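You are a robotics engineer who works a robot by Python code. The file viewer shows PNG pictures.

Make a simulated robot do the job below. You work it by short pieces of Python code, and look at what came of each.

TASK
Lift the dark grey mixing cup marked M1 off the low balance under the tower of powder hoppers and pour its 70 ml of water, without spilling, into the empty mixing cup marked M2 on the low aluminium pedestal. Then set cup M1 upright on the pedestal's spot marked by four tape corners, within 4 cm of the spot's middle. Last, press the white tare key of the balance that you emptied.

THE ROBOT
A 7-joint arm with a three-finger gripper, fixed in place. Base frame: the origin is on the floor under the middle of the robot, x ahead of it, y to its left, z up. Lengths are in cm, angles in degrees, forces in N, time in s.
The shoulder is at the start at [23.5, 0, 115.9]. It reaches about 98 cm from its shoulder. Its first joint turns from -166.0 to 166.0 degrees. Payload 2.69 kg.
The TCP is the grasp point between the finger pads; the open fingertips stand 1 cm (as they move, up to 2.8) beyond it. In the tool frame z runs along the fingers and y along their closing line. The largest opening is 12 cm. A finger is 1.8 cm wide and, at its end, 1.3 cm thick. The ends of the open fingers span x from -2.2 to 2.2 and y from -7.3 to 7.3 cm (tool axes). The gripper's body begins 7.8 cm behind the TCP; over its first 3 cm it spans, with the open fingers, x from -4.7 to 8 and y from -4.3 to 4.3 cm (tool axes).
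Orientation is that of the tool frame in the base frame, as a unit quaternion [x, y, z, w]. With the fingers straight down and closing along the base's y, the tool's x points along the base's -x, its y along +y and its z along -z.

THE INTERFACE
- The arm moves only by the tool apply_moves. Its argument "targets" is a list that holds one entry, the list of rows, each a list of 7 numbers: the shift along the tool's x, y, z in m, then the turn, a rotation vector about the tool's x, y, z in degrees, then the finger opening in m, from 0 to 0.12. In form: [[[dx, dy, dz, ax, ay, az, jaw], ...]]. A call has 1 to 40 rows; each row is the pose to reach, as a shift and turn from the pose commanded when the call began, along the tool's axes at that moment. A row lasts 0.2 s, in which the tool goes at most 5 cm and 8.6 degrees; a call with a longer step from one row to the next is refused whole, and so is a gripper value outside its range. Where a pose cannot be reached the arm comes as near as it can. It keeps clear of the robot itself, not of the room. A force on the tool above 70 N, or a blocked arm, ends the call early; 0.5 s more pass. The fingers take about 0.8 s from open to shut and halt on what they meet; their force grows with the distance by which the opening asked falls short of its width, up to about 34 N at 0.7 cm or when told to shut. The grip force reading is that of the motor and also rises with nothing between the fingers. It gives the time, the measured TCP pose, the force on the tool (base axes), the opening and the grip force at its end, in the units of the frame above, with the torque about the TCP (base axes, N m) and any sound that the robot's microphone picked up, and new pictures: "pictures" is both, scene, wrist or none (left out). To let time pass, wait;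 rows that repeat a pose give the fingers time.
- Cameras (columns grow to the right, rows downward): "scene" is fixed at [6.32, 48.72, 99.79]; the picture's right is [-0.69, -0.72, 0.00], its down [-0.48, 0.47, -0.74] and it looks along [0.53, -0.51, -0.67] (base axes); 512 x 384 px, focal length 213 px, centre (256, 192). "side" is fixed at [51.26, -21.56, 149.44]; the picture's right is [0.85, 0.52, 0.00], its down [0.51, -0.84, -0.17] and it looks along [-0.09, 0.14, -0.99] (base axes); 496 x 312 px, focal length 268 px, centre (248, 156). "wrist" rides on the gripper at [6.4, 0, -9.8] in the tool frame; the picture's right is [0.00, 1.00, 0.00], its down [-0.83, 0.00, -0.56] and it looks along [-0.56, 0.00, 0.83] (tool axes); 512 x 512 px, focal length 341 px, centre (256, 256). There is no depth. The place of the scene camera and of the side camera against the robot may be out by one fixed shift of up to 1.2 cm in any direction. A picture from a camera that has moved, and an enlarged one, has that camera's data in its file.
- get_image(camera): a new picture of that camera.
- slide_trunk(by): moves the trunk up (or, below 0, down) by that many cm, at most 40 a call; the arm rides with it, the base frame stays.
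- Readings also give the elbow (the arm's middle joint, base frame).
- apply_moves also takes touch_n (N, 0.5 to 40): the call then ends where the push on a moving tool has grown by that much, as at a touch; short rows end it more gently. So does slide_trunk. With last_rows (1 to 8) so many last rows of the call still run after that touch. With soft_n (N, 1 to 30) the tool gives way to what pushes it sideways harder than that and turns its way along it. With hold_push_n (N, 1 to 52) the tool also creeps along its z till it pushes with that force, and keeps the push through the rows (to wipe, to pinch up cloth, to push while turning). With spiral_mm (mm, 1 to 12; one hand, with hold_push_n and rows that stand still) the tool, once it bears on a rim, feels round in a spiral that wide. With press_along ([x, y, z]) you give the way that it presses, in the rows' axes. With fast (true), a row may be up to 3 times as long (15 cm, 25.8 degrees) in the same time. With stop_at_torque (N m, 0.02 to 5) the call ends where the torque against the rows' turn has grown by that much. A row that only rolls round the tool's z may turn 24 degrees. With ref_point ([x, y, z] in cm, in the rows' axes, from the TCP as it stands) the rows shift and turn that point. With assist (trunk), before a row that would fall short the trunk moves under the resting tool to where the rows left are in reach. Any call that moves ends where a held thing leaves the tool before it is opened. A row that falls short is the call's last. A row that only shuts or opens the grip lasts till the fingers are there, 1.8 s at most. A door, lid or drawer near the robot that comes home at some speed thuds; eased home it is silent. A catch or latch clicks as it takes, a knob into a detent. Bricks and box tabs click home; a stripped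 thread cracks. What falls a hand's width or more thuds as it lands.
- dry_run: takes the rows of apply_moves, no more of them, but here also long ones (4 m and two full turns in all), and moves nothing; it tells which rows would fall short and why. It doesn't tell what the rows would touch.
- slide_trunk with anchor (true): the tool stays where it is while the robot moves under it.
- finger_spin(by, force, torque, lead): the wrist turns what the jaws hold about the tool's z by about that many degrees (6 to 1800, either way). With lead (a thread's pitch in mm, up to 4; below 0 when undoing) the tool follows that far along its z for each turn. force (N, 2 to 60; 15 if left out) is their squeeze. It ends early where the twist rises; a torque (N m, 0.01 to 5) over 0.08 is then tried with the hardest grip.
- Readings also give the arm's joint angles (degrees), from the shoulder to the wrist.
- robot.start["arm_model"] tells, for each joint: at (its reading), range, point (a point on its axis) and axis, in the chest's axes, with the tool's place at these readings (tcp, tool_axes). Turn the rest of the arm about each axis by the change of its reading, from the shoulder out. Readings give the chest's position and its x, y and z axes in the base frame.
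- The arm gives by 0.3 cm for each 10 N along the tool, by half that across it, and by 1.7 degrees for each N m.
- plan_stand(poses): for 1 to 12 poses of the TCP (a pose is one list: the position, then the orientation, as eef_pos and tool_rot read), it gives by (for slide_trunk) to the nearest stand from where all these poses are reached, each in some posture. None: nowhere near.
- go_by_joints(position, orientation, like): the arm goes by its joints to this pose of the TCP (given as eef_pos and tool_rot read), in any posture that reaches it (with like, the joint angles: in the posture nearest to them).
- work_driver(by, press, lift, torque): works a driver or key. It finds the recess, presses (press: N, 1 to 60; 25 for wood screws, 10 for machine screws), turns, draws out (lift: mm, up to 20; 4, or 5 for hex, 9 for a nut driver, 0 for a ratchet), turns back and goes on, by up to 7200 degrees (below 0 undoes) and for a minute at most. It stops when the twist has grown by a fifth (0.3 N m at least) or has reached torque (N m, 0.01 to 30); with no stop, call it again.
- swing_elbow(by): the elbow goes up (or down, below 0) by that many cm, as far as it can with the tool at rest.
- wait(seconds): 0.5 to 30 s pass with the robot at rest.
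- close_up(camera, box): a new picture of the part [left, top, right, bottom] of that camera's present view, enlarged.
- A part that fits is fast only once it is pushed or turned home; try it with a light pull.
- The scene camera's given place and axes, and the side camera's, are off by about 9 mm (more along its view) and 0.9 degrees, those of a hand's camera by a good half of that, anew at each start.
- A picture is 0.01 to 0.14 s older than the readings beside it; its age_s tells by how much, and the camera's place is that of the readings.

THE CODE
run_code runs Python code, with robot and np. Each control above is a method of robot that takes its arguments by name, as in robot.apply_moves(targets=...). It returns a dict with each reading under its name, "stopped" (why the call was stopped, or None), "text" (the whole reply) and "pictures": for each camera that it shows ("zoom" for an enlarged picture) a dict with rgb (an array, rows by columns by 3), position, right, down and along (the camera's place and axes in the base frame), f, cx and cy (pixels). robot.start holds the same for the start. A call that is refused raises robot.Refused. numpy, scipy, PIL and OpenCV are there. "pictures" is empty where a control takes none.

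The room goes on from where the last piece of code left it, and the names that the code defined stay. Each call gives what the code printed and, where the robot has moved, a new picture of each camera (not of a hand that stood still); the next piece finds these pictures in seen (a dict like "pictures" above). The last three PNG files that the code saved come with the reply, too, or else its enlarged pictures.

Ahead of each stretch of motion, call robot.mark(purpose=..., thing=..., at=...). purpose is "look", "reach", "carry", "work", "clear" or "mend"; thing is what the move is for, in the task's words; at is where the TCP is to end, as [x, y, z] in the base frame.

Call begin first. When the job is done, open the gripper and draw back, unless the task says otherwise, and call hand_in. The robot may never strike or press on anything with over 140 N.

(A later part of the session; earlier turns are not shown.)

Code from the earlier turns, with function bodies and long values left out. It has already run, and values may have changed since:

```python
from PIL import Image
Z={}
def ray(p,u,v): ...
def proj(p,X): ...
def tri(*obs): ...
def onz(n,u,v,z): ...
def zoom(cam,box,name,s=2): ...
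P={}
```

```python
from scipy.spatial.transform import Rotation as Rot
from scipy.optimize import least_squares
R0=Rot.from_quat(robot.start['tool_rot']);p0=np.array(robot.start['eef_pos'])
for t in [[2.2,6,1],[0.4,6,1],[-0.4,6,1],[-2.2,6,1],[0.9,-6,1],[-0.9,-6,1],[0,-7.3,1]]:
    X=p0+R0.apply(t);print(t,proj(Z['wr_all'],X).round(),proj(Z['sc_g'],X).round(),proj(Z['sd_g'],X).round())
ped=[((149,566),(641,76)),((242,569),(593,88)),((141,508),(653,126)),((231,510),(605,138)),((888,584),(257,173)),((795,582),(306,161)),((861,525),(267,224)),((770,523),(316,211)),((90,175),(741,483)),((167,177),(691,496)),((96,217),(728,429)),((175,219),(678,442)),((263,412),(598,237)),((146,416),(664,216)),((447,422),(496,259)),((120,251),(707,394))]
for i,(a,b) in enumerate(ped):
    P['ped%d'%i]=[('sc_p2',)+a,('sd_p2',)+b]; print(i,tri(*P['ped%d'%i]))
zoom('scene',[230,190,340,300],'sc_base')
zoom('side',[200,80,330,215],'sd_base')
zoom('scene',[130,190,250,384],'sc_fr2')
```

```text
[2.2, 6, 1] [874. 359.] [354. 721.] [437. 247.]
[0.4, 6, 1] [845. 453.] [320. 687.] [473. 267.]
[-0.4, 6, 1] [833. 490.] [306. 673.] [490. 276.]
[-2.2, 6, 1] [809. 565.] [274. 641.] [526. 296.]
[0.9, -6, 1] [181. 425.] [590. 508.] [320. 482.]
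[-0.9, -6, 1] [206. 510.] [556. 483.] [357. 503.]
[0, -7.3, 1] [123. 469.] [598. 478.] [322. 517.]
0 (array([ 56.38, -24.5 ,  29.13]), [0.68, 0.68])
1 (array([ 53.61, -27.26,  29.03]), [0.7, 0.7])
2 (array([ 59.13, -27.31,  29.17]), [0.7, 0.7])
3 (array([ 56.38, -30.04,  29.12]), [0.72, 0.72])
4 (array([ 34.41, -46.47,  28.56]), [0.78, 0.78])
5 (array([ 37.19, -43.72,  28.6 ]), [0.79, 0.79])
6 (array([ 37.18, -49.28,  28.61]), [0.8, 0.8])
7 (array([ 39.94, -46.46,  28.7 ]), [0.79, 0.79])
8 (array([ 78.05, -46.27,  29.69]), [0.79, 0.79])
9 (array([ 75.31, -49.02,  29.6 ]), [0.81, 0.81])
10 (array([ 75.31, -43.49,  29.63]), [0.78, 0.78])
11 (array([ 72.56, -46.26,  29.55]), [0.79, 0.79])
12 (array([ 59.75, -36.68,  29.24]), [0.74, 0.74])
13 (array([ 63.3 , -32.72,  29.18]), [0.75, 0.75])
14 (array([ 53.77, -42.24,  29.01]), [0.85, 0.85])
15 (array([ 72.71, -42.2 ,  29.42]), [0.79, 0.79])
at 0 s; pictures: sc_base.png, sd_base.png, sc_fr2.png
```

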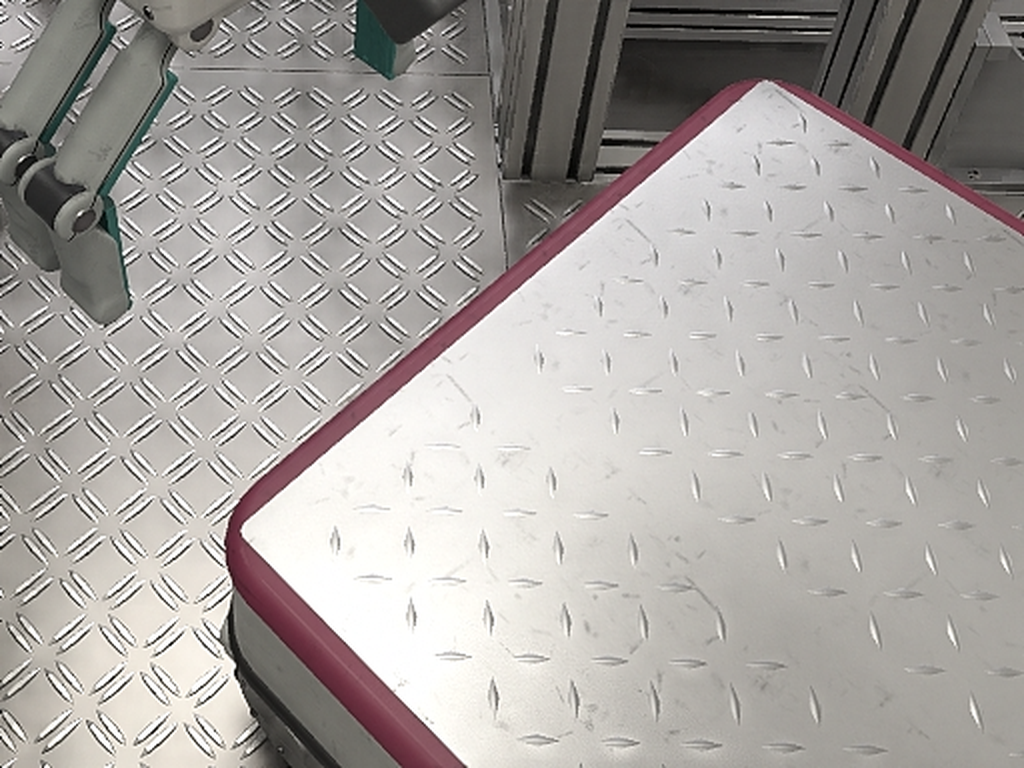

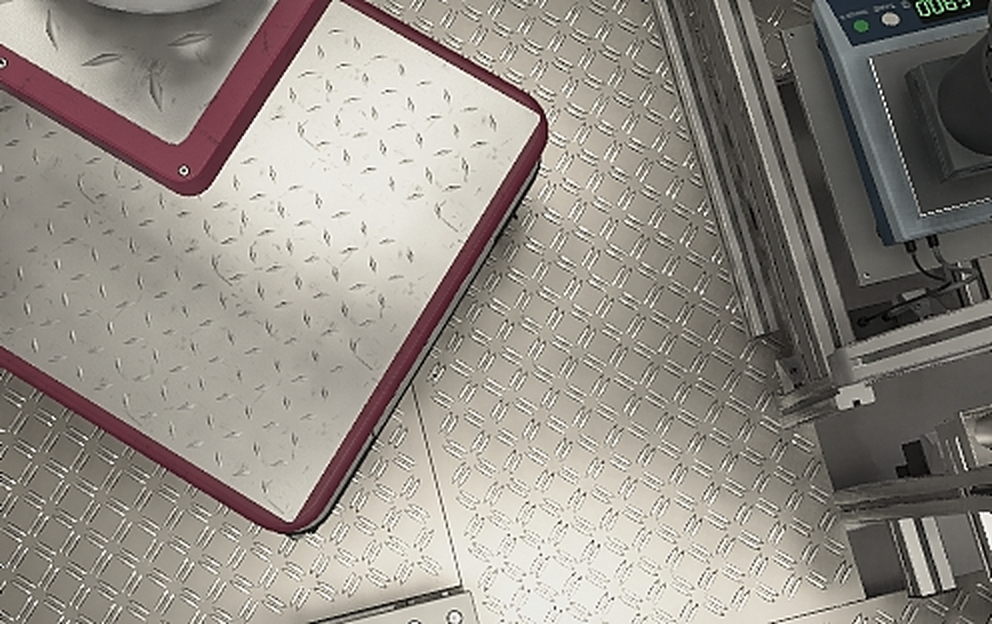

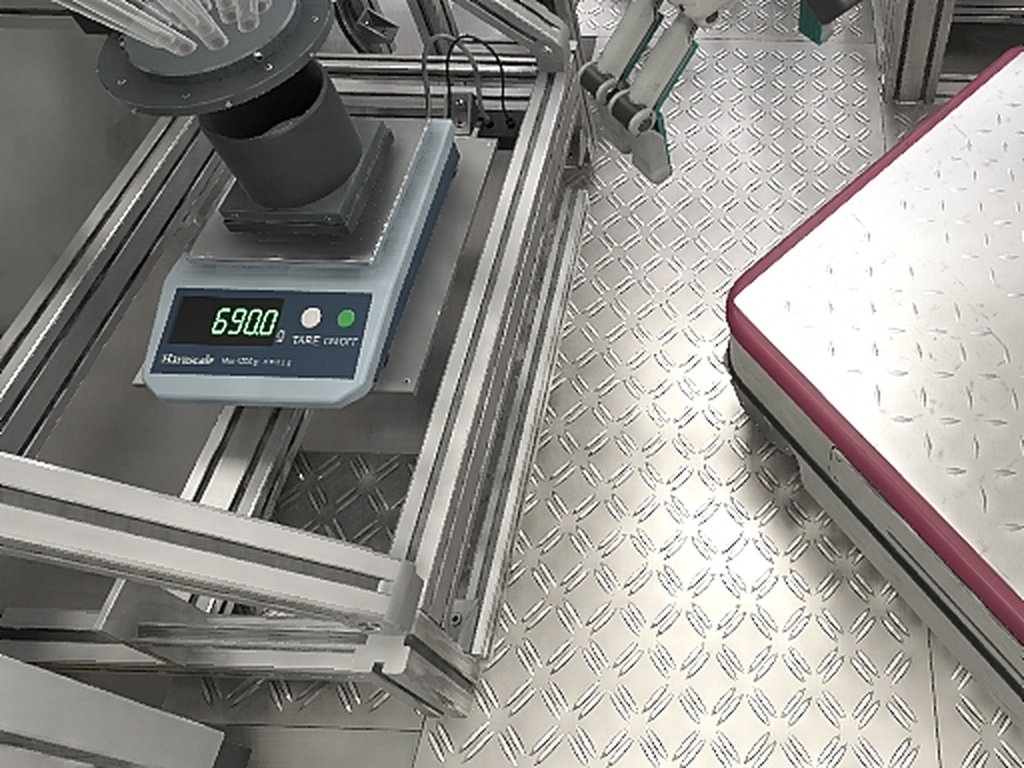

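```python
def camof(n):
    return 0 if n.startswith('sc') else 1 if (n.startswith('sd') or n.startswith('si')) else 2
def corr(n,c):
    p=Z[n];k=camof(n);t=c[6*k:6*k+3];r=c[6*k+3:6*k+6]
    M=np.array([p['right'],p['down'],p['along']]).T
    U,_,Vt=np.linalg.svd(M);M=U@Vt
    M2=M@Rot.from_rotvec(np.radians(r)).as_matrix()
    return dict(position=np.array(p['position'])+M@t,right=M2[:,0],down=M2[:,1],along=M2[:,2],f=p['f'],cx=p['cx'],cy=p['cy'],rgb=p['rgb'])
P['floorA']=[('sc_fr2',417,733),('wr_all',905,157)] if False else P['knob']
del P['floorA']
names=list(P)
X0=np.array([tri(*P[k])[0] for k in names])
def res(x,verbose=False):
    c=x[:18];g=x[18:25];X=dict(zip(names,x[25:].reshape(-1,3)))
    C={n:corr(n,c) for n in Z}
    r=[]
    def ob(n,Xp,u,v,s=2.0):
        e=(proj(C[n],Xp)-[u,v])/s; r.extend(e)
        if verbose and np.abs(e).max()>1.5: print(n,u,v,e*s)
    for k in names:
        for n,u,v in P[k]: ob(n,X[k],u,v)
    xb,yb,zb,fa,fb,zp,zpan=g
    for n,u,v in [('sc_base',238,531),('sd_base',539,120),('wr_all',439,277)]: ob(n,[xb,yb,zb],u,v,3)
    for n,u,v in [('sc_base',765,78),('sd_base',288,526)]: ob(n,[xb,-yb,zb],u,v,3)
    def line(n,u,v,A,B,s=2):
        a=proj(C[n],A);b=proj(C[n],B);d=(b-a)/np.linalg.norm(b-a);q=np.array([u,v])-a;r.append((d[0]*q[1]-d[1]*q[0])/s)
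    for n,u,v in [('sc_base',467,767),('sd_base',345,5),('wr_all',428,0)]: line(n,u,v,[xb,yb,zb],[xb-10,yb,zb])
    for n,u,v in [('sc_base',1023,218),('sd_base',0,349)]: line(n,u,v,[xb,-yb,zb],[xb-10,-yb,zb])
    line('wr_all',0,270,[xb,yb,zb],[xb,0,zb])
    T=lambda t:p0+R0.apply(t)
    ob('wr_all',T([2.2,fa,fb]),862,360,8);ob('wr_all',T([-2.2,fa,fb]),797,575,8)
    ob('wr_all',T([.9,-fa,fb]),118,425,60);ob('wr_all',T([-.9,-fa,fb]),148,512,60)
    ob('sc_g',T([2.2,fa,fb]),388,661,30);ob('sc_g',T([.9,-fa,fb]),626,456,30)
    for k in names:
        if k.startswith('ped'): r.append((X[k][2]-zp)/0.08)
        if k.startswith('pan') and not k.startswith('panel'): r.append((X[k][2]-zpan)/0.1)
    for k,(st,sr) in enumerate([(0.8,0.6),(0.8,0.6),(0.3,0.3)]):
        r.extend(c[6*k:6*k+3]/st);r.extend(c[6*k+3:6*k+6]/sr)
    return np.array(r)
x0=np.r_[np.zeros(18),[35,22,30,6,1,29,27],X0.ravel()]
s=least_squares(res,x0)
res(s.x,True)
print(s.cost,s.x[:18].reshape(3,6).round(2),s.x[18:25].round(2))
CC=s.x[:18]
XX=dict(zip(names,s.x[25:].reshape(-1,3)))
for k in names: print(k,XX[k].round(2))
cov=np.linalg.inv(s.jac.T@s.jac);print(np.sqrt(np.diag(cov))[:31].round(2))
```

```text
sc_b2 563 412 [-7.29824004 -2.06601949]
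sd_b2 356 265 [-5.19094297  0.77063868]
sd_base 539 120 [ 2.13640661 -5.87034398]
sc_base 765 78 [ 4.4765575  -6.49289304]
35.699351711210326 [[-1.02  0.61  0.12 -0.72 -0.   -0.29]
 [-0.22 -0.05  0.34  0.2  -0.13  0.38]
 [ 0.26  0.16 -0.04 -0.15  0.44 -0.11]] [37.73 25.05 24.98  5.94  0.4  26.69 25.69]
tare [64.53 54.33 23.35]
onoff [62.21 52.04 23.3 ]
panFR [64.28 47.88 25.68]
panFL [77.09 60.52 25.69]
panBR [76.85 35.21 25.69]
panelTR [62.44 49.12 23.94]
panelBR [57.38 53.99 21.44]
panelTL [75.97 62.51 23.93]
footFR [68.58 47.75 29.24]
footFL [77.13 55.99 29.14]
footBR [76.91 39.64 29.11]
screwFR [56.51 50.7  16.92]
screwBR [76.61 30.29 17.13]
knob [70.84 46.94 48.7 ]
ped0 [ 56.27 -24.14  26.71]
ped1 [ 53.43 -26.9   26.7 ]
ped2 [ 59.05 -26.99  26.7 ]
ped3 [ 56.25 -29.75  26.7 ]
ped4 [ 33.94 -46.17  26.67]
ped5 [ 36.75 -43.41  26.67]
ped6 [ 36.74 -49.02  26.67]
ped7 [ 39.54 -46.22  26.68]
ped8 [ 78.36 -46.39  26.69]
ped9 [ 75.54 -49.16  26.69]
ped10 [ 75.56 -43.55  26.7 ]
ped11 [ 72.73 -46.33  26.69]
ped12 [ 59.69 -36.52  26.7 ]
ped13 [ 63.25 -32.45  26.68]
ped14 [ 53.53 -42.07  26.68]
ped15 [ 72.84 -42.15  26.67]
[0.34 0.34 0.4  0.16 0.21 0.15 0.58 0.57 0.55 0.25 0.28 0.18 0.2  0.23
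 0.26 0.23 0.21 0.16 0.31 0.17 0.58 0.28 0.47 0.61 0.56 0.46 0.41 0.6
 0.45 0.39 0.6 ]
at 0 s; pictures: none, as the robot has not moved
```

```python
def cz(n): return corr(n,CC)
def tri(*obs):
    A=np.zeros((3,3));b=np.zeros(3);rs=[]
    for n,u,v in obs:
        o,d=ray(cz(n),u,v);M=np.eye(3)-np.outer(d,d);A+=M;b+=M@o;rs.append((o,M))
    X=np.linalg.solve(A,b)
    return X.round(2),[round(float(np.linalg.norm(M@(X-o))),2) for o,M in rs]
def onz(n,u,v,z):
    o,d=ray(cz(n),u,v);return (o+d*(z-o[2])/d[2]).round(2)
# cell frame: a along (1,1)/√2 (into the tower), b along (-1,1)/√2
ea=np.array([1,1,0])/2**.5;eb=np.array([-1,1,0])/2**.5;ez=np.array([0,0,1.])
def ab(X): X=np.array(X);return np.array([X@ea,X@eb,X[2]]).round(2)
def xyz(a,b,z): return a*ea+b*eb+z*ez
seamA=[('sc_base',180,69),('sc_base',490,75),('wr_all',140,535),('wr_all',335,655),('sd_p2',695,167),('sd_p2',990,94)]
seamB=[('sc_base',483,0),('sc_base',508,265),('sc_fr2',930,640),('sc_fr2',937,767),('wr_all',120,295),('wr_all',70,360),('sd_base',413,390),('sd_base',460,585)]
for S in (seamA,seamB):
    for o in S: print(o,ab(onz(*o,0)),ab(onz(*o,-1)))
def fitcircle(obs,x0,fix=None):
    def f(x):
        r=[]
        for n,u,v in obs:
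            th=np.linspace(0,2*np.pi,1441)
            pts=np.c_[x[0]+x[3]*np.cos(th),x[1]+x[3]*np.sin(th),np.full_like(th,x[2])]
            q=proj(cz(n),pts);d=np.linalg.norm(q-[u,v],axis=1);i=min(d.argmin(),1439)
            t=q[i+1]-q[i];t/=np.linalg.norm(t);e=np.array([u,v])-q[i]
            r.append(t[0]*e[1]-t[1]*e[0])
        if fix:
            for i,v in fix.items(): r.append((x[i]-v)*100)
        return np.array(r)
    s=least_squares(f,x0,diff_step=1e-4);return s.x.round(2),np.abs(s.fun).max().round(1)
rim1=[('wr_b2',395,672),('wr_b2',658,645),('wr_b2',530,584),('wr_b2',450,604),('wr_b2',620,598),('wr_b2',440,725),('wr_b2',620,706),('sc_b2',327,262),('sc_b2',400,297),('sc_b2',480,272),('sc_b2',535,195),('sc_b2',520,235),('sd_b2',458,265),('sd_b2',490,328),('sd_b2',545,354)]
print('M1 rim',fitcircle(rim1,[77,47.8,39,5.5]))
rim2=[('sc_p2',558,197),('sc_p2',827,235),('sc_p2',680,146),('sc_p2',720,290),('sc_p2',620,266),('sc_p2',770,166),('sd_p2',294,306),('sd_p2',372,386),('sd_p2',451,305),('sd_p2',372,226)]
print('M2 rim',fitcircle(rim2,[47,-43,39,5.5]))
rim2i=[('sc_p2',575,197),('sc_p2',811,232),('sc_p2',680,155),('sc_p2',720,277)]
print('M2 rim in',fitcircle(rim2i,[47,-43,39,5.],fix={2:38.5}))
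fl=[('wr_b2',352,880),('wr_b2',838,845),('wr_b2',600,720),('wr_b2',450,760),('wr_b2',760,752),('sc_b2',163,180),('sc_b2',280,252),('sc_b2',450,203),('sc_b2',545,90),('sd_b2',468,200),('sd_b2',530,325),('sd_b2',660,372),('sd_b2',780,325)]
print('flange low edge',fitcircle(fl,[77,47.8,47,9]))
print('M2 foot',tri(('sc_p2',541,490),('sd_p2',441,179)),tri(('sc_p2',807,482),('sd_p2',298,229)),tri(('sc_p2',473,335),('sd_p2',485,328)))
print('ped corners',tri(('sc_p2',104,601),('sd_p2',660,44)),tri(('sc_p2',953,621),('sd_p2',226,153)),tri(('sc_p2',46,155),('sd_p2',773,503)))
print('card',tri(('sc_p2',282,236),('sd_p2',608,435)),tri(('sc_p2',407,239),('sd_p2',531,455)),tri(('sc_p2',236,163),('sd_p2',650,524)),tri(('sc_p2',430,166),('sd_p2',522,558)),tri(('sc_p2',454,241),('sd_p2',501,462)))
```

```text
('sc_base', 180, 69) [ 53.96 -68.41   0.  ] [ 54.11 -69.41  -1.  ]
('sc_base', 490, 75) [ 24.86 -68.38   0.  ] [ 24.71 -69.37  -1.  ]
('wr_all', 140, 535) [ 42.06 -68.94   0.  ] [ 42.11 -69.93  -1.  ]
('wr_all', 335, 655) [ 73.98 -68.48   0.  ] [ 74.46 -69.45  -1.  ]
('sd_p2', 695, 167) [ 26.06 -67.59   0.  ] [ 26.1  -67.69  -1.  ]
('sd_p2', 990, 94) [ 55.64 -67.89   0.  ] [ 55.88 -68.    -1.  ]
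('sc_base', 483, 0) [ 24.87 -78.81   0.  ] [ 24.71 -79.91  -1.  ]
('sc_base', 508, 265) [ 24.84 -46.24   0.  ] [ 24.69 -47.02  -1.  ]
('sc_fr2', 930, 640) [24.98 11.99  0.  ] [24.82 11.81 -1.  ]
('sc_fr2', 937, 767) [25.39 21.08  0.  ] [25.24 20.99 -1.  ]
('wr_all', 120, 295) [ 24.68 -41.41   0.  ] [ 24.49 -42.01  -1.  ]
('wr_all', 70, 360) [ 24.29 -52.21   0.  ] [ 24.1  -52.96  -1.  ]
('sd_base', 413, 390) [ 24.95 -30.58   0.  ] [ 24.98 -30.44  -1.  ]
('sd_base', 460, 585) [ 24.7  -54.48   0.  ] [ 24.72 -54.5   -1.  ]
M1 rim (array([76.84, 47.76, 39.46,  5.52]), np.float64(3.5))
M2 rim (array([ 47.44, -47.31,  38.25,   5.55]), np.float64(4.5))
M2 rim in (array([ 47.25, -46.95,  38.5 ,   4.8 ]), np.float64(0.6))
flange low edge (array([77.36, 48.15, 47.42,  9.17]), np.float64(9.4))
M2 foot (array([ 46.78, -38.86,  28.32]), [0.01, 0.01]) (array([ 39.19, -47.81,  28.26]), [0.02, 0.02]) (array([ 55.52, -46.54,  28.3 ]), [0.01, 0.01])
ped corners (array([ 56.25, -21.15,  26.57]), [0.01, 0.01]) (array([ 30.95, -46.25,  26.39]), [0.01, 0.01]) (array([ 81.22, -46.35,  26.64]), [0.07, 0.07])
card (array([ 67.81, -48.58,  27.01]), [0.03, 0.03]) (array([ 63.45, -52.89,  26.98]), [0.03, 0.03]) (array([ 73.77, -52.47,  26.92]), [0.04, 0.04]) (array([ 66.69, -59.52,  26.92]), [0.02, 0.02]) (array([ 61.76, -54.51,  26.94]), [0.01, 0.01])
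at 0 s; pictures: none, as the robot has not moved
```

```python
h1=[('sc_up',213,115),('sc_up',260,205),('sc_up',400,263),('sc_up',514,200),('sc_up',480,250),('sd_f2',681,175),('sd_f2',705,228),('sd_f2',760,246),('sd_f2',810,225)]
c,e=fitcircle(h1,[62,35,85,7]);print('hopper1',c,e,ab(c[:3]))
h2=[('sc_up',602,165),('sc_up',560,181),('sc_up',510,170),('sc_up',560,122),('sd_f2',822,262),('sd_f2',850,320),('sd_f2',850,200)]
c,e=fitcircle(h2,[80,25,85,7]);print('hopper2',c,e,ab(c[:3]))
h3=[('sc_up',207,225),('sc_up',150,305),('sc_up',30,347),('sc_up',175,170)]
c2,e=fitcircle(h3,[50,55,85,7],fix={2:c[2]});print('hopper3',c2,e,ab(c2[:3]))
print('post far top',ab(tri(('sc_g',226,458),('sd_base',855,396),('wr_all',372,662))[0]))
print('post near top',ab(tri(('sc_fr2',378,667),('sd_g',652,405),('wr_all',943,232))[0]))
# rails: planes through camera + image line
def plane(n,u1,v1,u2,v2):
    o,d1=ray(cz(n),u1,v1);_,d2=ray(cz(n),u2,v2);N=np.cross(d1,d2);N/=np.linalg.norm(N);return N,N@o
def hit(n,u,v,pl):
    o,d=ray(cz(n),u,v);N,k=pl;return o+d*(k-N@o)/(N@d)
pl=plane('sd_all',932,175,1020,465)
print('rail top inner',ab(hit('wr_all',880,305,pl)),ab(hit('wr_all',425,655,pl)),ab(hit('sc_fr2',535,75,pl)),ab(hit('sc_fr2',388,555,pl)))
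pl=plane('sd_all',1030,478,1370,360)
print('far strut',ab(hit('sc_all',600,592,pl)),ab(hit('sc_all',230,345,pl)),ab(hit('wr_all',535,990,pl)))
pl=plane('sd_all',925,140,1115,20)
print('near strut',ab(hit('sc_all',470,1010,pl)),ab(hit('sc_all',0,895,pl)))
print('chest plate',tri(('sd_all',597,362),('sc_all',1010,48)),onz('sd_all',597,362,96),onz('sd_all',352,213,96),onz('sc_all',820,68,96),onz('sc_all',1300,112,96))
def Rtool(yaw,pitch,roll=0):
    y=np.radians(yaw);p=np.radians(pitch)
    f=np.array([np.cos(y),np.sin(y),0]);z=f*np.cos(p)-ez*np.sin(p);yy=np.array([-np.sin(y),np.cos(y),0]);x=np.cross(yy,z)
    return Rot.from_matrix(np.c_[x,yy,z])*Rot.from_rotvec([0,0,np.radians(roll)])
def pose(p,R): return [float(v) for v in list(p)+list(R.as_quat())]
ps=[pose(xyz(70,-20.6,38),Rtool(45,25)),pose(xyz(89,-20.6,34),Rtool(45,25)),pose(xyz(7,-67,47),Rtool(-45,25,120)),pose(xyz(14.9,-75,33),Rtool(-45,25)),pose(xyz(14.9,-62,39),Rtool(-45,25)),pose(xyz(84,-7,26),Rtool(45,55))]
print(robot.plan_stand(poses=ps)['text'])
for q in ps: print(robot.plan_stand(poses=[q])['text'])
def rows(poses,pc,Rc):
    return [[float(v) for v in list(Rc.inv().apply(np.array(p)-pc)/100)+list((Rc.inv()*R).as_rotvec(degrees=True))+[j/100]] for p,R,j in poses]
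r=robot.dry_run(targets=[rows([(xyz(60,-15,50),Rtool(30,60),12),(xyz(70,-20.6,38),Rtool(45,25),12),(xyz(89,-20.6,34),Rtool(45,25),12)],p0,R0)]);print(r)
```

```text
hopper1 [ 16.37 506.76  84.11 482.87] 48.3 [369.91 346.76  84.11]
hopper2 [64.15 17.12 90.8  13.92] 25.5 [ 57.47 -33.26  90.8 ]
hopper3 [ -84.98 -329.1    90.8   401.39] 42.0 [-292.8  -172.62   90.8 ]
post far top [ 67.59 -45.42  21.67]
post near top [68.46 18.46 21.03]
rail top inner [68.54 12.11 23.97] [ 66.55 -35.21  27.96] [45.95 16.58 84.12] [48.21 25.25 78.37]
far strut [ 68.37 -42.79  27.02] [104.13 -41.21  67.91] [ 87.79 -41.89  48.03]
near strut [67.89 14.77 28.66] [93.33 14.1  52.68]
chest plate (array([ 37.29, -10.81,  96.19]), [3.9, 3.9]) [ 33.68 -12.61  96.  ] [ 12.82 -12.29  96.  ] [34.92 19.12 96.  ] [13.68 17.7  96.  ]
by: -40.0
by: -20.0
by: -30.0
by: -10.0
by: -30.0
by: -20.0
by: -40.0
{'stopped': None, 'text': 'would fall short: row 2, 3 (row 2: joint 2 at its end (1 is at the shoulder); short by 7.6 cm and 17.0 degrees; the last pose is in reach with the trunk moved by -20.0 cm; with assist the robot looks for a place from which the rows are in reach)', 'would fall short': 'row 2, 3 (row 2: joint 2 at its end (1 is at the shoulder); short by 7.6 cm and 17.0 degrees; the last pose is in reach with the trunk moved by -20.0 cm; with assist the robot looks for a place from which the rows are in reach)', 'pictures': {}}
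at 0 s; pictures: scene, wrist, side
```

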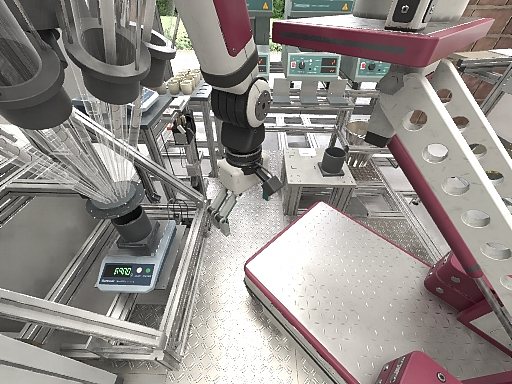

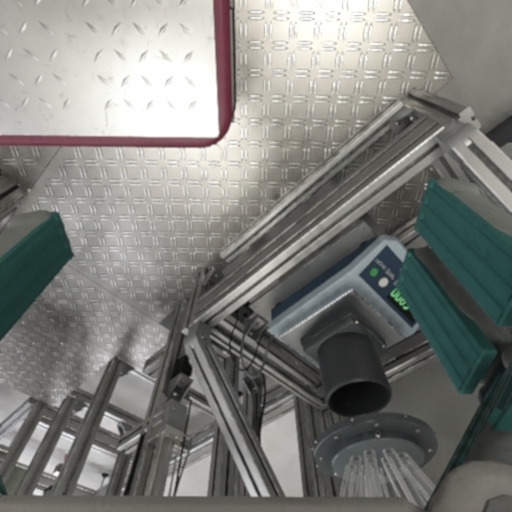

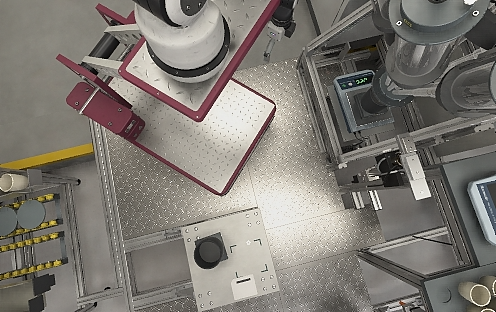

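```python
S={'mid':('sc_up',365,160),'right':('sc_up',515,135),'left':('sc_up',20,210)}
D={'A':('sd_all',1240,185),'B':('sd_all',1395,265),'C':('sd_all',1180,35)}
for a in S:
    for b in D:
        X,e=tri(S[a],D[b]);print(a,b,X,ab(X),e)
zoom('side',[350,0,496,125],'sd_h')
zoom('scene',[0,0,190,142],'sc_h')
```

```text
mid A [69.47 32.19 88.35] [ 71.88 -26.36  88.35] [3.25, 3.25]
mid B [82.74 30.46 87.73] [ 80.04 -36.97  87.73] [1.43, 1.43]
mid C [57.95 36.61 91.36] [ 66.86 -15.09  91.36] [1.14, 1.14]
right A [67.17 25.64 91.36] [ 65.63 -29.37  91.36] [0.03, 0.03]
right B [78.41 22.87 91.52] [ 71.62 -39.27  91.52] [2.25, 2.25]
right C [56.7  30.89 93.73] [ 61.94 -18.25  93.73] [1.41, 1.41]
left A [71.77 44.46 83.54] [ 82.19 -19.31  83.54] [9.61, 9.61]
left B [88.67 45.52 81.38] [ 94.89 -30.51  81.38] [9.03, 9.03]
left C [58.95 47.18 87.45] [75.05 -8.32 87.45] [5.93, 5.93]
at 0 s; pictures: sd_h.png, sc_h.png
```

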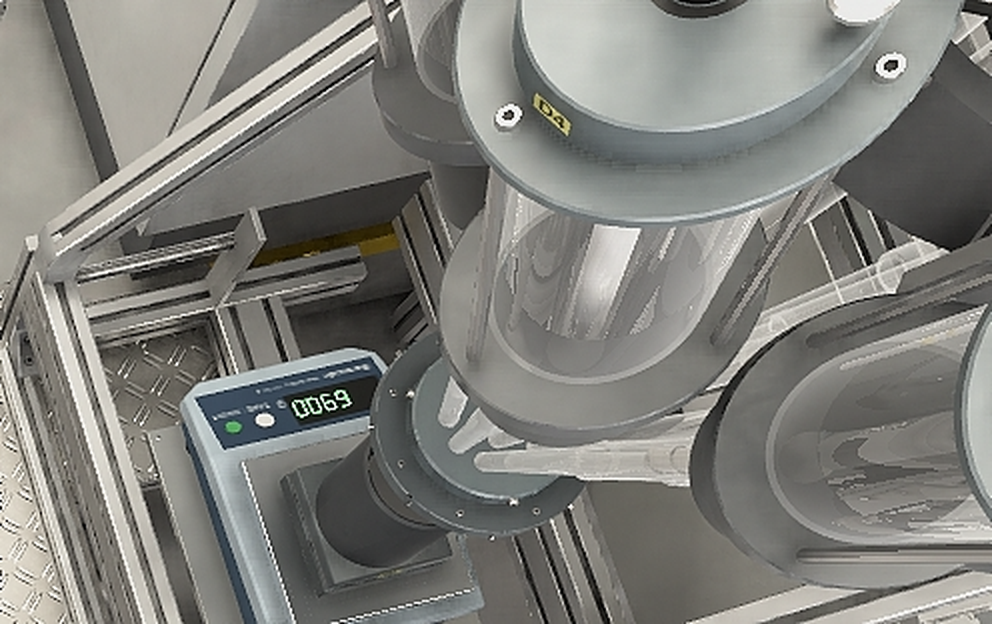

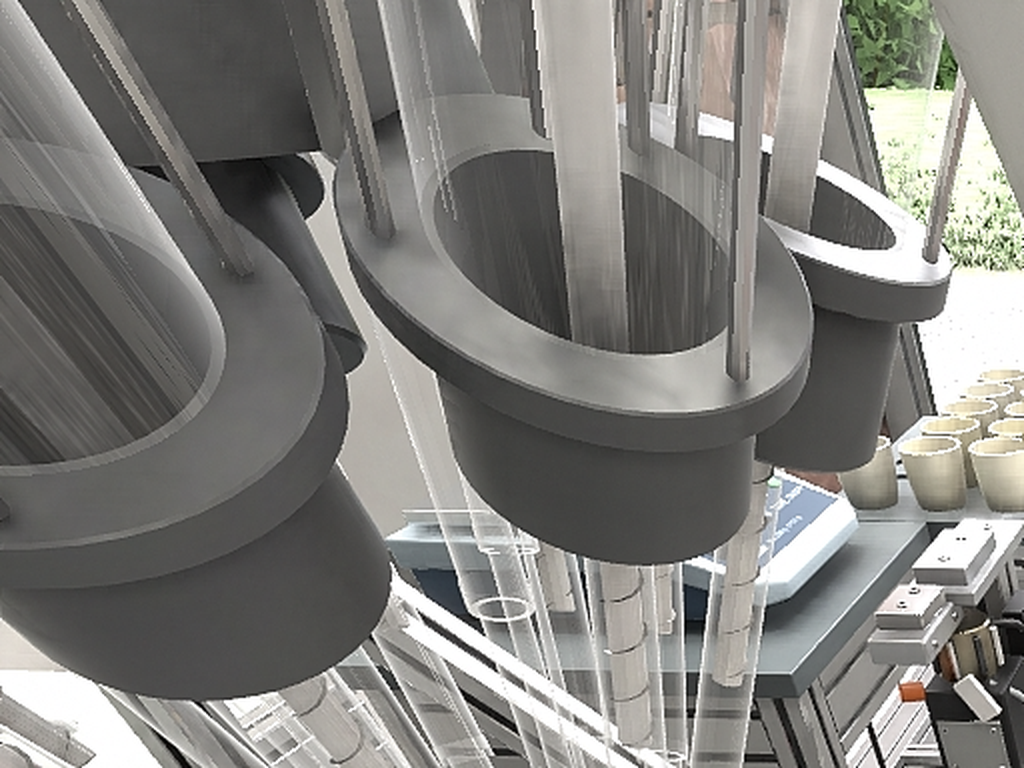

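```python
import cv2
AX=np.array([77.0,47.85,0])
def hop(az,rad,z,tilt):
    e=np.array([np.cos(np.radians(az)),np.sin(np.radians(az)),0]);t=np.radians(tilt)
    return AX+e*rad+ez*z, e*np.sin(t)+ez*np.cos(t)
def circ(c,n,r,N=721):
    n=np.array(n,float);u=np.cross(n,[0.3,0.9,0.01]);u/=np.linalg.norm(u);v=np.cross(n,u);th=np.linspace(0,2*np.pi,N)
    return c+r*(np.outer(np.cos(th),u)+np.outer(np.sin(th),v))
def cdist(n,pts,uv):
    q=proj(cz(n),pts);out=[]
    for w in uv:
        i=min(np.linalg.norm(q-w,axis=1).argmin(),len(q)-2);t=q[i+1]-q[i];t/=np.linalg.norm(t);e=np.array(w)-q[i];out.append(t[0]*e[1]-t[1]*e[0])
    return out
def f(x):
    azA,azC,azL,azB,rad,z,tilt,r,L,r2,L2=x;o=[]
    c,n=hop(azA,rad,z,tilt)
    o+=cdist('sd_h',circ(c,n,r),[(440,310),(490,400),(590,428),(690,390),(762,290)])
    o+=cdist('sc_h',circ(c,n,r),[(952,268),(890,287),(820,268),(880,182),(700,112)])
    o+=cdist('sd_h',circ(c+n*L,n,r),[(455,50),(510,175),(650,220),(820,165),(955,10)])
    o+=cdist('sc_h',circ(c-n*L2,n,r2),[(830,471),(775,463),(872,458)])
    c,n=hop(azC,rad,z,tilt)
    o+=cdist('sc_h',circ(c,n,r),[(333,190),(400,305),(520,380),(660,412),(780,385),(811,330)])
    o+=cdist('sd_h',circ(c,n,r),[(373,75),(400,123),(460,145)])
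    o+=cdist('sc_h',circ(c-n*L2,n,r2),[(650,564),(540,540),(730,540),(475,487)])
    c,n=hop(azL,rad,z,tilt)
    o+=cdist('sc_h',circ(c,n,r),[(325,360),(280,455),(150,528),(20,548)])
    o+=cdist('sc_h',circ(c-n*L2,n,r2),[(200,698),(330,665),(390,590),(70,660)])
    c,n=hop(azB,rad,z,tilt)
    o+=cdist('sd_h',circ(c,n,r),[(718,450),(780,560),(790,345)])
    return np.array(o)
s=least_squares(f,[246,205,165,286,24.3,91.4,15,8.6,22,5.5,9],diff_step=1e-4,loss='soft_l1',f_scale=5)
HP=s.x;print(HP.round(2),np.abs(s.fun).max().round(1))
for az in HP[:4]:
    c,n=hop(az,*HP[4:7]);print(ab(c),ab(c+n*HP[8]),ab(c-n*HP[10]))
AM=robot.start['arm_model']
def fk(q,chest,Rc=np.eye(3)):
    R=np.eye(3);t=np.zeros(3);pts=[];axs=[]
    for i in range(7):
        p=R@np.array(AM['point'][i])+t;a=R@np.array(AM['axis'][i]);a/=np.linalg.norm(a)
        pts.append(p);axs.append(a)
        Ri=Rot.from_rotvec(a*np.radians(q[i]-AM['at'][i])).as_matrix()
        R=Ri@R;t=Ri@(t-p)+p
    return chest+Rc@(R@np.array(AM['tcp'])+t),Rot.from_matrix(Rc@R@np.array(AM['tool_axes']).T),chest+np.array(pts)@Rc.T,np.array(axs)@Rc.T
def ik(q,p,R,chest):
    q=np.array(q,float)
    for it in range(200):
        pc,Rc,pts,axs=fk(q,chest)
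        e=np.r_[(p-pc)/100,(R*Rc.inv()).as_rotvec()*0.3]
        if np.linalg.norm(e)<1e-4:break
        J=np.r_[np.cross(axs,(pc-pts)/100).T,axs.T*0.3]
        e*=min(1,0.02/np.linalg.norm(e))
        q+=np.degrees(J.T@np.linalg.solve(J@J.T+1e-5*np.eye(6),e))
    return q
ch0=np.array(robot.start['chest position']);q0=np.array(robot.start['joint angles'])
for dz in (-30,-40):
  for pit in (15,25):
    ch=ch0+[0,0,dz];q=q0
    for k in range(1,11): q=ik(q,p0,R0,ch0+[0,0,dz*k/10])
    print(dz,pit,'anch',q.round())
    for p,R in [(xyz(60,-15,50),Rtool(30,60)),(xyz(70,-20.6,38),Rtool(45,pit)),(xyz(89,-20.6,34.5),Rtool(45,pit)),(xyz(70,-20.6,38),Rtool(45,pit)),(np.array([75,0,45]),Rtool(0,pit)),(xyz(12,-67,45),Rtool(-45,pit)),(xyz(7,-67,47),Rtool(-45,pit,60)),(xyz(7,-67,47),Rtool(-45,pit,120)),(xyz(14.9,-75,34),Rtool(-45,pit)),(xyz(14.9,-63,38),Rtool(-45,pit))]:
        q=ik(q,p,R,ch);pts=fk(q,ch)[2];print('  ',q.round(),'elbow',ab(pts[3]).round(),'wrist',ab(pts[5]).round(),pts[5].round())
```

```text
[239.53 206.95 169.99 281.26  22.95  91.92  27.23   6.45  24.23   4.24
   8.18] 48.8
[ 66.07 -26.37  91.92] [ 55.33 -29.15 113.46] [ 69.69 -25.43  84.64]
[ 66.46 -13.5   91.92] [ 55.92 -10.07 113.46] [ 70.02 -14.66  84.64]
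[75.12 -1.81 91.92] [ 68.77   7.27 113.46] [77.27 -4.88 84.64]
[ 75.53 -39.7   91.92] [ 69.38 -48.91 113.46] [ 77.61 -36.58  84.64]
-30 15 anch [-62.  24.  15. 144. -26.  14. 101.]
   [-97.  73. -46. 135. -28. -44.  82.] elbow [42. 12. 95.] wrist [ 49. -12.  70.] [43. 26. 70.]
   [-96. 120. -43. 104.  39. -74.  62.] elbow [39.  7. 64.] wrist [ 47. -21.  44.] [48. 19. 44.]
   [-75. 121. -58.  62.  35. -49.  50.] elbow [46. -3. 64.] wrist [ 66. -21.  41.] [61. 32. 41.]
   [-96. 120. -43. 104.  39. -73.  63.] elbow [39.  7. 64.] wrist [ 47. -21.  44.] [48. 19. 44.]
   [-69. 121. -48. 117.  39. -65.  79.] elbow [47. -6. 64.] wrist [ 37. -37.  51.] [52. -0. 51.]
   [-34. 138. -51. 118.  42. -59.  98.] elbow [ 40. -24.  55.] wrist [ 12. -44.  51.] [ 40. -23.  51.]
   [-11. 126. -52. 120.  36. -78. 145.] elbow [ 40. -36.  61.] wrist [  7. -44.  53.] [ 36. -26.  53.]
   [  5. 110. -45. 120.  27. -91. 185.] elbow [ 38. -46.  70.] wrist [  7. -44.  53.] [ 36. -26.  53.]
   [-24. 143. -62.  89.  53. -43.  81.] elbow [ 36. -28.  53.] wrist [ 15. -52.  40.] [ 47. -26.  40.]
   [-42. 136. -39. 112.  54. -54.  84.] elbow [ 41. -20.  55.] wrist [ 15. -40.  44.] [ 39. -18.  44.]
-30 25 anch [-62.  24.  15. 144. -26.  14. 101.]
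   [-97.  73. -46. 135. -28. -44.  82.] elbow [42. 12. 95.] wrist [ 49. -12.  70.] [43. 26. 70.]
   [-94. 114. -44. 108.  24. -71.  66.] elbow [42.  8. 67.] wrist [ 49. -21.  48.] [49. 20. 48.]
   [-75. 116. -57.  67.  18. -45.  60.] elbow [48. -2. 67.] wrist [ 68. -21.  44.] [62. 33. 44.]
   [-94. 114. -45. 108.  24. -71.  66.] elbow [41.  8. 67.] wrist [ 49. -21.  48.] [49. 20. 48.]
   [-65. 115. -50. 121.  23. -67.  82.] elbow [50. -7. 67.] wrist [ 38. -38.  55.] [54.  0. 55.]
   [-26. 131. -55. 122.  25. -67. 100.] elbow [ 42. -29.  59.] wrist [ 12. -46.  55.] [ 41. -24.  55.]
   [ -2. 114. -53. 123.  17. -84. 138.] elbow [ 40. -42.  68.] wrist [  7. -46.  57.] [ 37. -27.  57.]
   [ 15.  96. -41. 123.   7. -89. 172.] elbow [ 34. -51.  79.] wrist [  7. -46.  57.] [ 37. -27.  57.]
   [-19. 136. -62.  94.  31. -48.  91.] elbow [ 38. -31.  56.] wrist [ 15. -54.  44.] [ 48. -27.  44.]
   [-36. 132. -43. 117.  36. -59.  93.] elbow [ 43. -23.  58.] wrist [ 15. -42.  48.] [ 40. -19.  48.]
-40 15 anch [-45.   8.  32. 140.  -8.  33.  83.]
   [ -46.   37.    8.  140. -148.   30.  168.] elbow [ 43. -16. 105.] wrist [ 49. -12.  70.] [43. 26. 70.]
   [ -36.   81.    1.  119. -188.   95.  176.] elbow [ 56. -23.  78.] wrist [ 47. -21.  44.] [48. 19. 44.]
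   [ -38.   87.    3.   82. -186.   64.  178.] elbow [ 56. -21.  74.] wrist [ 66. -21.  41.] [61. 32. 41.]
   [ -36.   81.    1.  119. -188.   95.  176.] elbow [ 56. -23.  78.] wrist [ 47. -21.  44.] [48. 19. 44.]
   [  -8.   72.   -7.  131. -176.   97.  188.] elbow [ 47. -40.  84.] wrist [ 37. -37.  51.] [52. -0. 51.]
   [  27.   77.  -24.  132. -175.   99.  206.] elbow [ 27. -54.  81.] wrist [ 12. -44.  51.] [ 40. -23.  51.]
   [  50.   69.  -13.  132. -193.   98.  247.] elbow [ 12. -54.  86.] wrist [  7. -44.  53.] [ 36. -26.  53.]
   [  70.   68.    5.  132. -201.   92.  288.] elbow [  1. -51.  87.] wrist [  7. -44.  53.] [ 36. -26.  53.]
   [  26.   90.  -21.  106. -168.   85.  204.] elbow [ 28. -54.  72.] wrist [ 15. -52.  40.] [ 47. -26.  40.]
   [  23.   89.  -18.  128. -165.  105.  207.] elbow [ 30. -53.  73.] wrist [ 15. -40.  44.] [ 39. -18.  44.]
-40 25 anch [-45.   8.  32. 140.  -8.  33.  83.]
   [ -46.   37.    8.  140. -148.   30.  168.] elbow [ 43. -16. 105.] wrist [ 49. -12.  70.] [43. 26. 70.]
   [ -34.   75.    3.  122. -188.   82.  174.] elbow [ 55. -24.  82.] wrist [ 49. -21.  48.] [49. 20. 48.]
   [ -37.   82.    5.   84. -186.   51.  176.] elbow [ 56. -22.  77.] wrist [ 68. -21.  44.] [62. 33. 44.]
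   [ -34.   75.    3.  122. -188.   82.  174.] elbow [ 55. -24.  82.] wrist [ 49. -21.  48.] [49. 20. 48.]
   [  -7.   65.   -7.  133. -179.   82.  188.] elbow [ 46. -40.  89.] wrist [ 38. -38.  55.] [54. -0. 55.]
   [  27.   70.  -25.  134. -182.   86.  205.] elbow [ 27. -53.  86.] wrist [ 12. -46.  55.] [ 41. -24.  55.]
   [  51.   62.  -12.  134. -195.   83.  247.] elbow [ 12. -53.  91.] wrist [  7. -46.  57.] [ 37. -27.  57.]
   [  70.   61.    7.  134. -197.   78.  288.] elbow [  1. -49.  91.] wrist [  7. -46.  57.] [ 37. -27.  57.]
   [  24.   85.  -23.  110. -174.   74.  207.] elbow [ 29. -54.  76.] wrist [ 15. -54.  44.] [ 48. -27.  44.]
   [  21.   84.  -21.  131. -171.   93.  209.] elbow [ 31. -53.  77.] wrist [ 15. -42.  48.] [ 40. -19.  48.]
at 0 s; pictures: none, as the robot has not moved
```

```python
def intool(n,u,v,axis,val,p=p0,R=R0):
    o,d=ray(cz(n),u,v);o=R.inv().apply(o-p);d=R.inv().apply(d);return (o+d*(val-o[axis])/d[axis]).round(1)
print('cam box',[intool('sc_g',u,v,1,y) for u,v,y in [(583,355,1.5),(632,424,1.5),(650,392,1.5),(680,292,-1.5),(725,360,-1.5)]])
print('cam box side',[intool('sd_g',u,v,1,y) for u,v,y in [(535,317,-1.5),(492,285,-1.5),(552,262,-1.5),(590,198,1.5)]])
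print('palm',[intool('sc_g',u,v,1,4.3) for u,v in [(308,215),(325,345),(420,410),(415,290)]])
print('palm side',[intool('sd_g',u,v,1,-4.3) for u,v in [(350,212),(343,290),(450,345),(470,268)]])
print('knuckle',intool('sc_g',342,586,0,2.2),intool('sc_g',318,592,0,2.2),'tip',intool('sc_g',386,663,0,2.2),intool('sc_g',364,682,0,2.2))
print('knuckle side',intool('sd_g',365,463,0,.9),intool('sd_g',358,482,0,.9),'tip',intool('sd_g',352,524,0,.9))
print('pad',[intool('wr_all',u,v,0,x) for u,v,x in [(862,360,2.2),(797,575,-2.2),(920,785,-2.2),(985,705,-0.4),(1003,648,0.4)]])
# cup silhouettes -> vertical tangent lines
def tang(n,u,v):
    o,d=ray(cz(n),u,v);N=np.array([-d[1],d[0]]);N/=np.linalg.norm(N);return N,N@o[:2]
def cyl(obs,c0):
    A=[];b=[]
    for o in obs:
        N,k=tang(*o);sg=np.sign(N@c0-k);A.append([N[0],N[1],-sg]);b.append(k)
    x=np.linalg.lstsq(np.array(A),np.array(b),rcond=None)[0];return x.round(2),(np.array(A)@x-b).round(2)
print(cyl([('wr_b2',364,490),('wr_b2',392,660),('wr_b2',585,450),('wr_b2',650,612),('sc_b2',332,275),('sc_b2',400,375),('sc_b2',535,187),('sc_b2',585,287),('sd_b2',405,272),('sd_b2',460,215),('sd_b2',520,408),('sd_b2',590,368)],np.array([77,47.8])))
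print(cyl([('sc_p2',555,210),('sc_p2',513,370),('sc_p2',824,255),('sc_p2',768,430),('sd_p2',305,262),('sd_p2',450,330)],np.array([47.3,-47.1])))
print('actuator',[ (ab(tri(a,b)[0]),tri(a,b)[1]) for a,b in [(('sc_up',606,347),('sd_f2',778,530)),(('sc_up',620,470),('sd_f2',690,470))]])
```

```text
cam box [array([  6.3,   1.5, -12.9]), array([  8.1,   1.5, -11.8]), array([  8.6,   1.5, -13.2]), array([  6.8,  -1.5, -13.6]), array([  8.5,  -1.5, -12.3])]
cam box side [array([-4.8, -1.5, -9.5]), array([-2.9, -1.5, -9.9]), array([ -4.9,  -1.5, -12.8]), array([ -4.8,   1.5, -12.7])]
palm [array([ -1. ,   4.3, -14.8]), array([ -1.2,   4.3, -10.2]), array([  3.1,   4.3, -10.6]), array([  3.3,   4.3, -14.8])]
palm side [array([  1.9,  -4.3, -14. ]), array([ 1.8, -4.3, -9.6]), array([-2.7, -4.3, -9.7]), array([ -2.9,  -4.3, -14.4])]
knuckle [ 2.2  7.  -4.7] [ 2.2  7.8 -5.2] tip [2.2 5.8 0. ] [2.2 6.7 0.2]
knuckle side [ 0.9 -2.1  4.7] [ 0.9 -2.6  5.5] tip [ 0.9 -2.6  9.1]
pad [array([2.2, 6. , 0.5]), array([-2.2,  5.9,  0.4]), array([-2.2,  6. , -4.3]), array([-0.4,  6.2, -4.4]), array([ 0.4,  6.2, -4.2])]
(array([76.87, 47.84,  5.51]), array([ 0.01,  0.2 ,  0.18,  0.01,  0.01, -0.16, -0.03, -0.15,  0.07,
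       -0.15, -0.24,  0.17]))
(array([ 47.6 , -47.94,   5.62]), array([ 0.04,  0.01, -0.1 ,  0.07,  0.03, -0.05]))
actuator [(array([ 73.92, -59.5 ,  65.9 ]), [0.59, 0.59]), (array([ 72.86, -50.91,  54.21]), [0.3, 0.3])]
at 0 s; pictures: none, as the robot has not moved
```

```python
def fA(x):
    azA,azC,rad,z,tilt,r=x;o=[]
    c,n=hop(azA,rad,z,tilt)
    o+=cdist('sd_h',circ(c,n,r),[(440,310),(490,400),(590,428),(690,390),(762,290)])
    o+=cdist('sc_h',circ(c,n,r),[(952,268),(890,287),(820,268),(880,182),(700,112)])
    c,n=hop(azC,rad,z,tilt)
    o+=cdist('sc_h',circ(c,n,r),[(333,190),(400,305),(520,380),(660,412),(780,385),(811,330)])
    o+=cdist('sd_h',circ(c,n,r),[(373,75),(400,123),(460,145)])
    return np.array(o)
best=None
for t0 in (5,15,25):
  for az in (195,205):
    s=least_squares(fA,[246,az,24.3,91.4,t0,8.6],diff_step=1e-4)
    print(s.x.round(1),np.abs(s.fun).max().round(1))
def fB(x,which):
    c=x[:3];n=np.array([x[3],x[4],1]);n=n/np.linalg.norm(n);r=x[5]
    if which=='A':
        return np.array(cdist('sd_h',circ(c,n,r),[(440,310),(490,400),(590,428),(690,390),(762,290)])+cdist('sc_h',circ(c,n,r),[(952,268),(890,287),(820,268),(880,182),(700,112)]))
    return np.array(cdist('sc_h',circ(c,n,r),[(333,190),(400,305),(520,380),(660,412),(780,385),(811,330),(480,95)])+cdist('sd_h',circ(c,n,r),[(373,75),(400,123),(460,145)]))
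HH={}
for w,c in (('A',[67,25.6,91.4]),('C',[55,39,91.4])):
    s=least_squares(fB,c+[-.2,-.1,8.6],args=(w,),diff_step=1e-4);print(w,s.x.round(2),ab(s.x[:3]),np.abs(s.fun).max().round(1));HH[w]=s.x
for n in ('sd_h','sc_h'):
    im=Z[n]['rgb'].copy()
    for x in HH.values():
        nn=np.array([x[3],x[4],1]);nn/=np.linalg.norm(nn)
        for L,r,col in ((0,x[5],(255,0,0)),(-9,5.3,(0,255,0)),(22,x[5],(0,0,255))):
            cv2.polylines(im,[proj(cz(n),circ(x[:3]+nn*L,nn,r)).astype(np.int32)],True,col,1)
    Image.fromarray(im).save('ov_'+n+'.png')
```

```text
[244.4 206.3  23.3  92.   29.9   6.5] 40.3
[244.4 206.3  23.3  92.   30.2   6.5] 40.3
[244.4 206.3  23.3  92.   30.2   6.5] 40.3
[244.4 206.3  23.3  92.   30.1   6.5] 40.3
[244.4 206.3  23.3  92.   30.2   6.5] 40.3
[244.4 206.3  23.3  92.   30.1   6.5] 40.3
A [67.26 26.19 91.97 -0.4  -0.29  6.33] [ 66.08 -29.04  91.97] 3.1
C [58.35 36.88 92.08 -0.73 -0.15  6.53] [ 67.33 -15.18  92.08] 5.0
at 0 s; pictures: ov_sd_h.png, ov_sc_h.png
```

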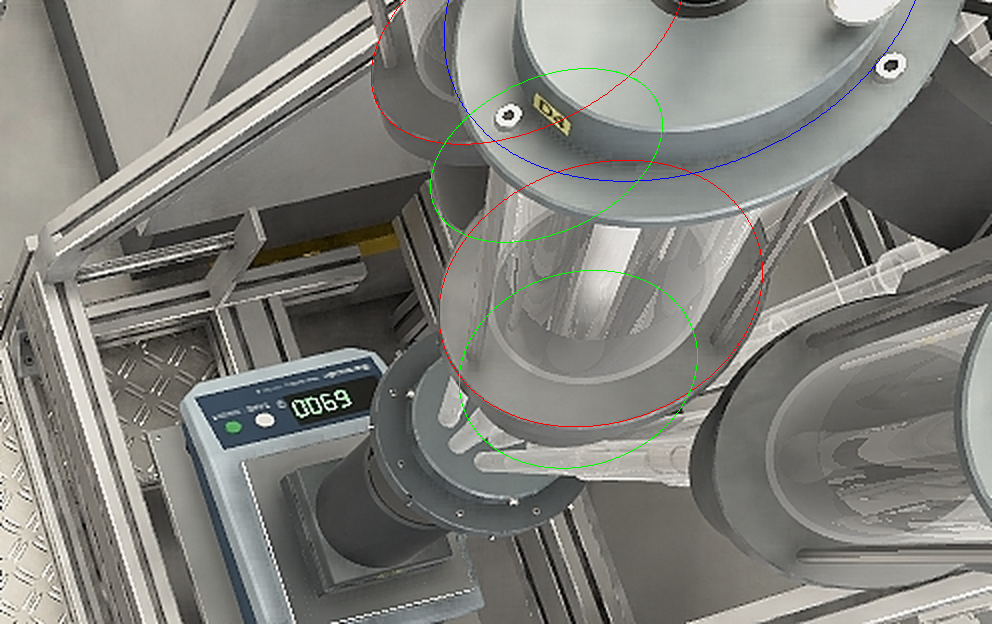

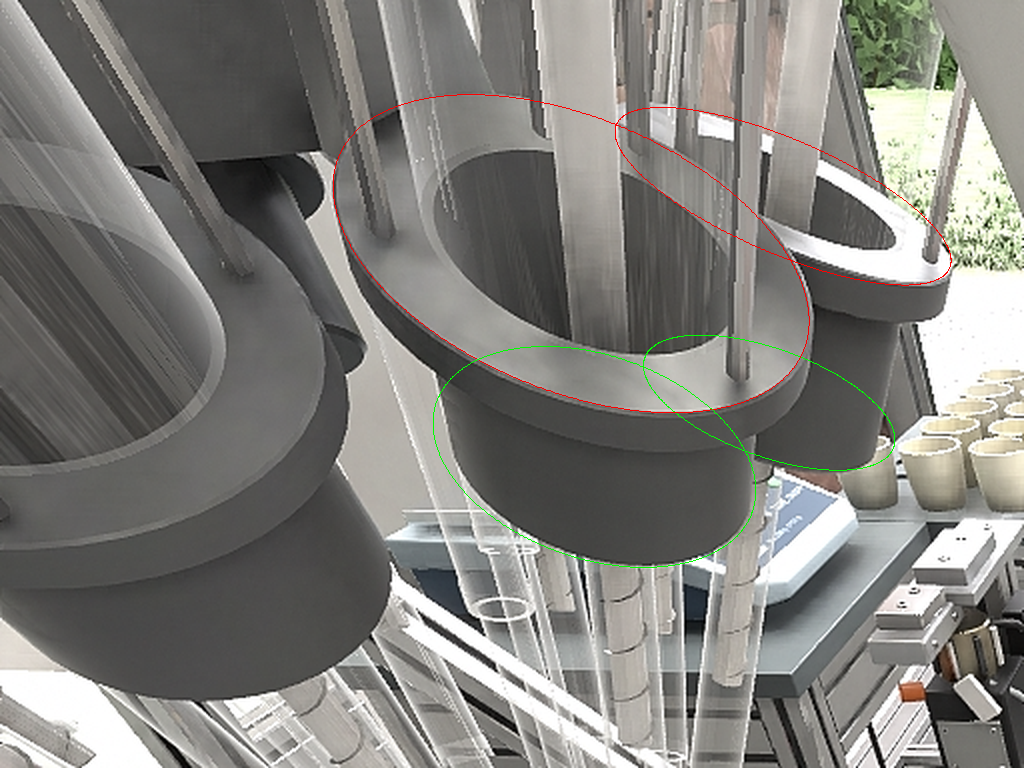

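```python
robot.mark(purpose='reach',thing='mixing cup M1',at=[31.2,29.6,33.7])
r=robot.slide_trunk(by=-30);print(r['text'])
def state(r):
    global pc,Rc,qc,chc,Rch
    pc=np.array(r['eef_pos']);Rc=Rot.from_quat(r['tool_rot']);qc=np.array(r['joint angles']);chc=np.array(r['chest position']);Rch=np.array(r['chest axes']).T
state(r)
print(fk(qc,chc,Rch)[0])
```

```text
t: 3.1
eef_pos: [31.48, 29.74, 51.69]
tool_rot: [-0.005, 1.0, -0.001, 0.001]
force: [-0.4, 0.3, -0.7]
moment: [0.0, 0.01, -0.01]
opening: 12.0
grasp_force: 0.1
joint angles: [-87.7, 77.8, 0.6, 124.2, 2.0, -22.1, 85.3]
elbow: [31.85, 39.12, 108.93]
the forearm leant on something, up to 62 N
trunk travel left (down, up): [-34.4, 24.2]
chest position: [30.75, 0.01, 104.55]
chest axes: [[1.0, -0.0001, -0.0007], [0.0001, 1.0, -0.0012], [0.0007, 0.0012, 1.0]]
hardest press of base, trunk or arm so far: 54 N
stops so far: 1
stopped: the arm was blocked (forearm on something outside, ahead, 1.12 m up); the commanded pose is now the measured one
[31.58704879 29.59291186 51.97226399]
at 3 s; hardest press of base, trunk or arm so far: 54 N; pictures: scene, wrist, side
```

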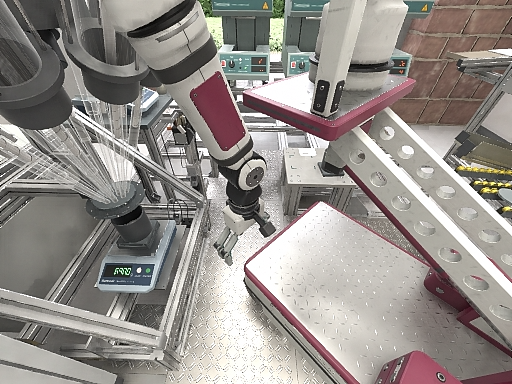

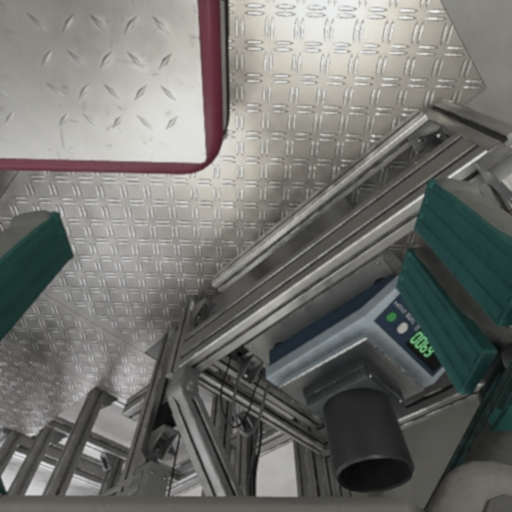

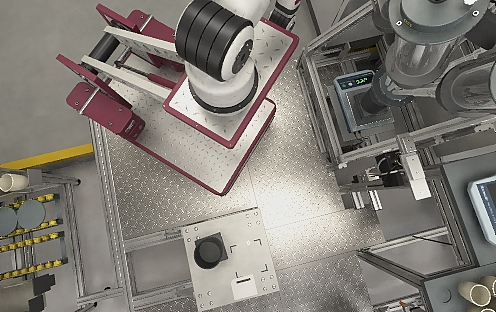

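```python
zoom('scene',[0,0,260,195],'sc_e1')
zoom('side',[0,0,496,312],'sd_all1',3)
zoom('scene',[0,0,512,384],'sc_all1',3)
def fL(x):
    c=x[:3];n=np.array([x[3],x[4],1]);n=n/np.linalg.norm(n)
    return np.array(cdist('sc_h',circ(c,n,6.4),[(325,360),(280,455),(150,528),(20,548),(280,265),(140,172),(20,142)])+[(c[2]-92)*20])
s=least_squares(fL,[52,52,92,-.5,.1],diff_step=1e-4);print(s.x.round(2),s.fun.round(1))
print(fk(qc,chc,Rch)[2].round(1))
```

```text
[56.2  51.7  92.06 -0.69  0.1 ] [ 3.1 -1.8 -1.   1.3 -1.9 -0.1  1.   1.2]
[[ 3.070e+01 -1.000e-01  8.890e+01]
 [ 3.070e+01 -1.000e-01  1.047e+02]
 [ 3.120e+01  1.140e+01  1.072e+02]
 [ 3.220e+01  3.900e+01  1.092e+02]
 [ 3.210e+01  3.840e+01  9.740e+01]
 [ 3.150e+01  2.960e+01  7.550e+01]
 [ 3.150e+01  2.960e+01  6.850e+01]]
at 3 s; hardest press of base, trunk or arm so far: 54 N; pictures: sc_e1.png, sd_all1.png, sc_all1.png
```

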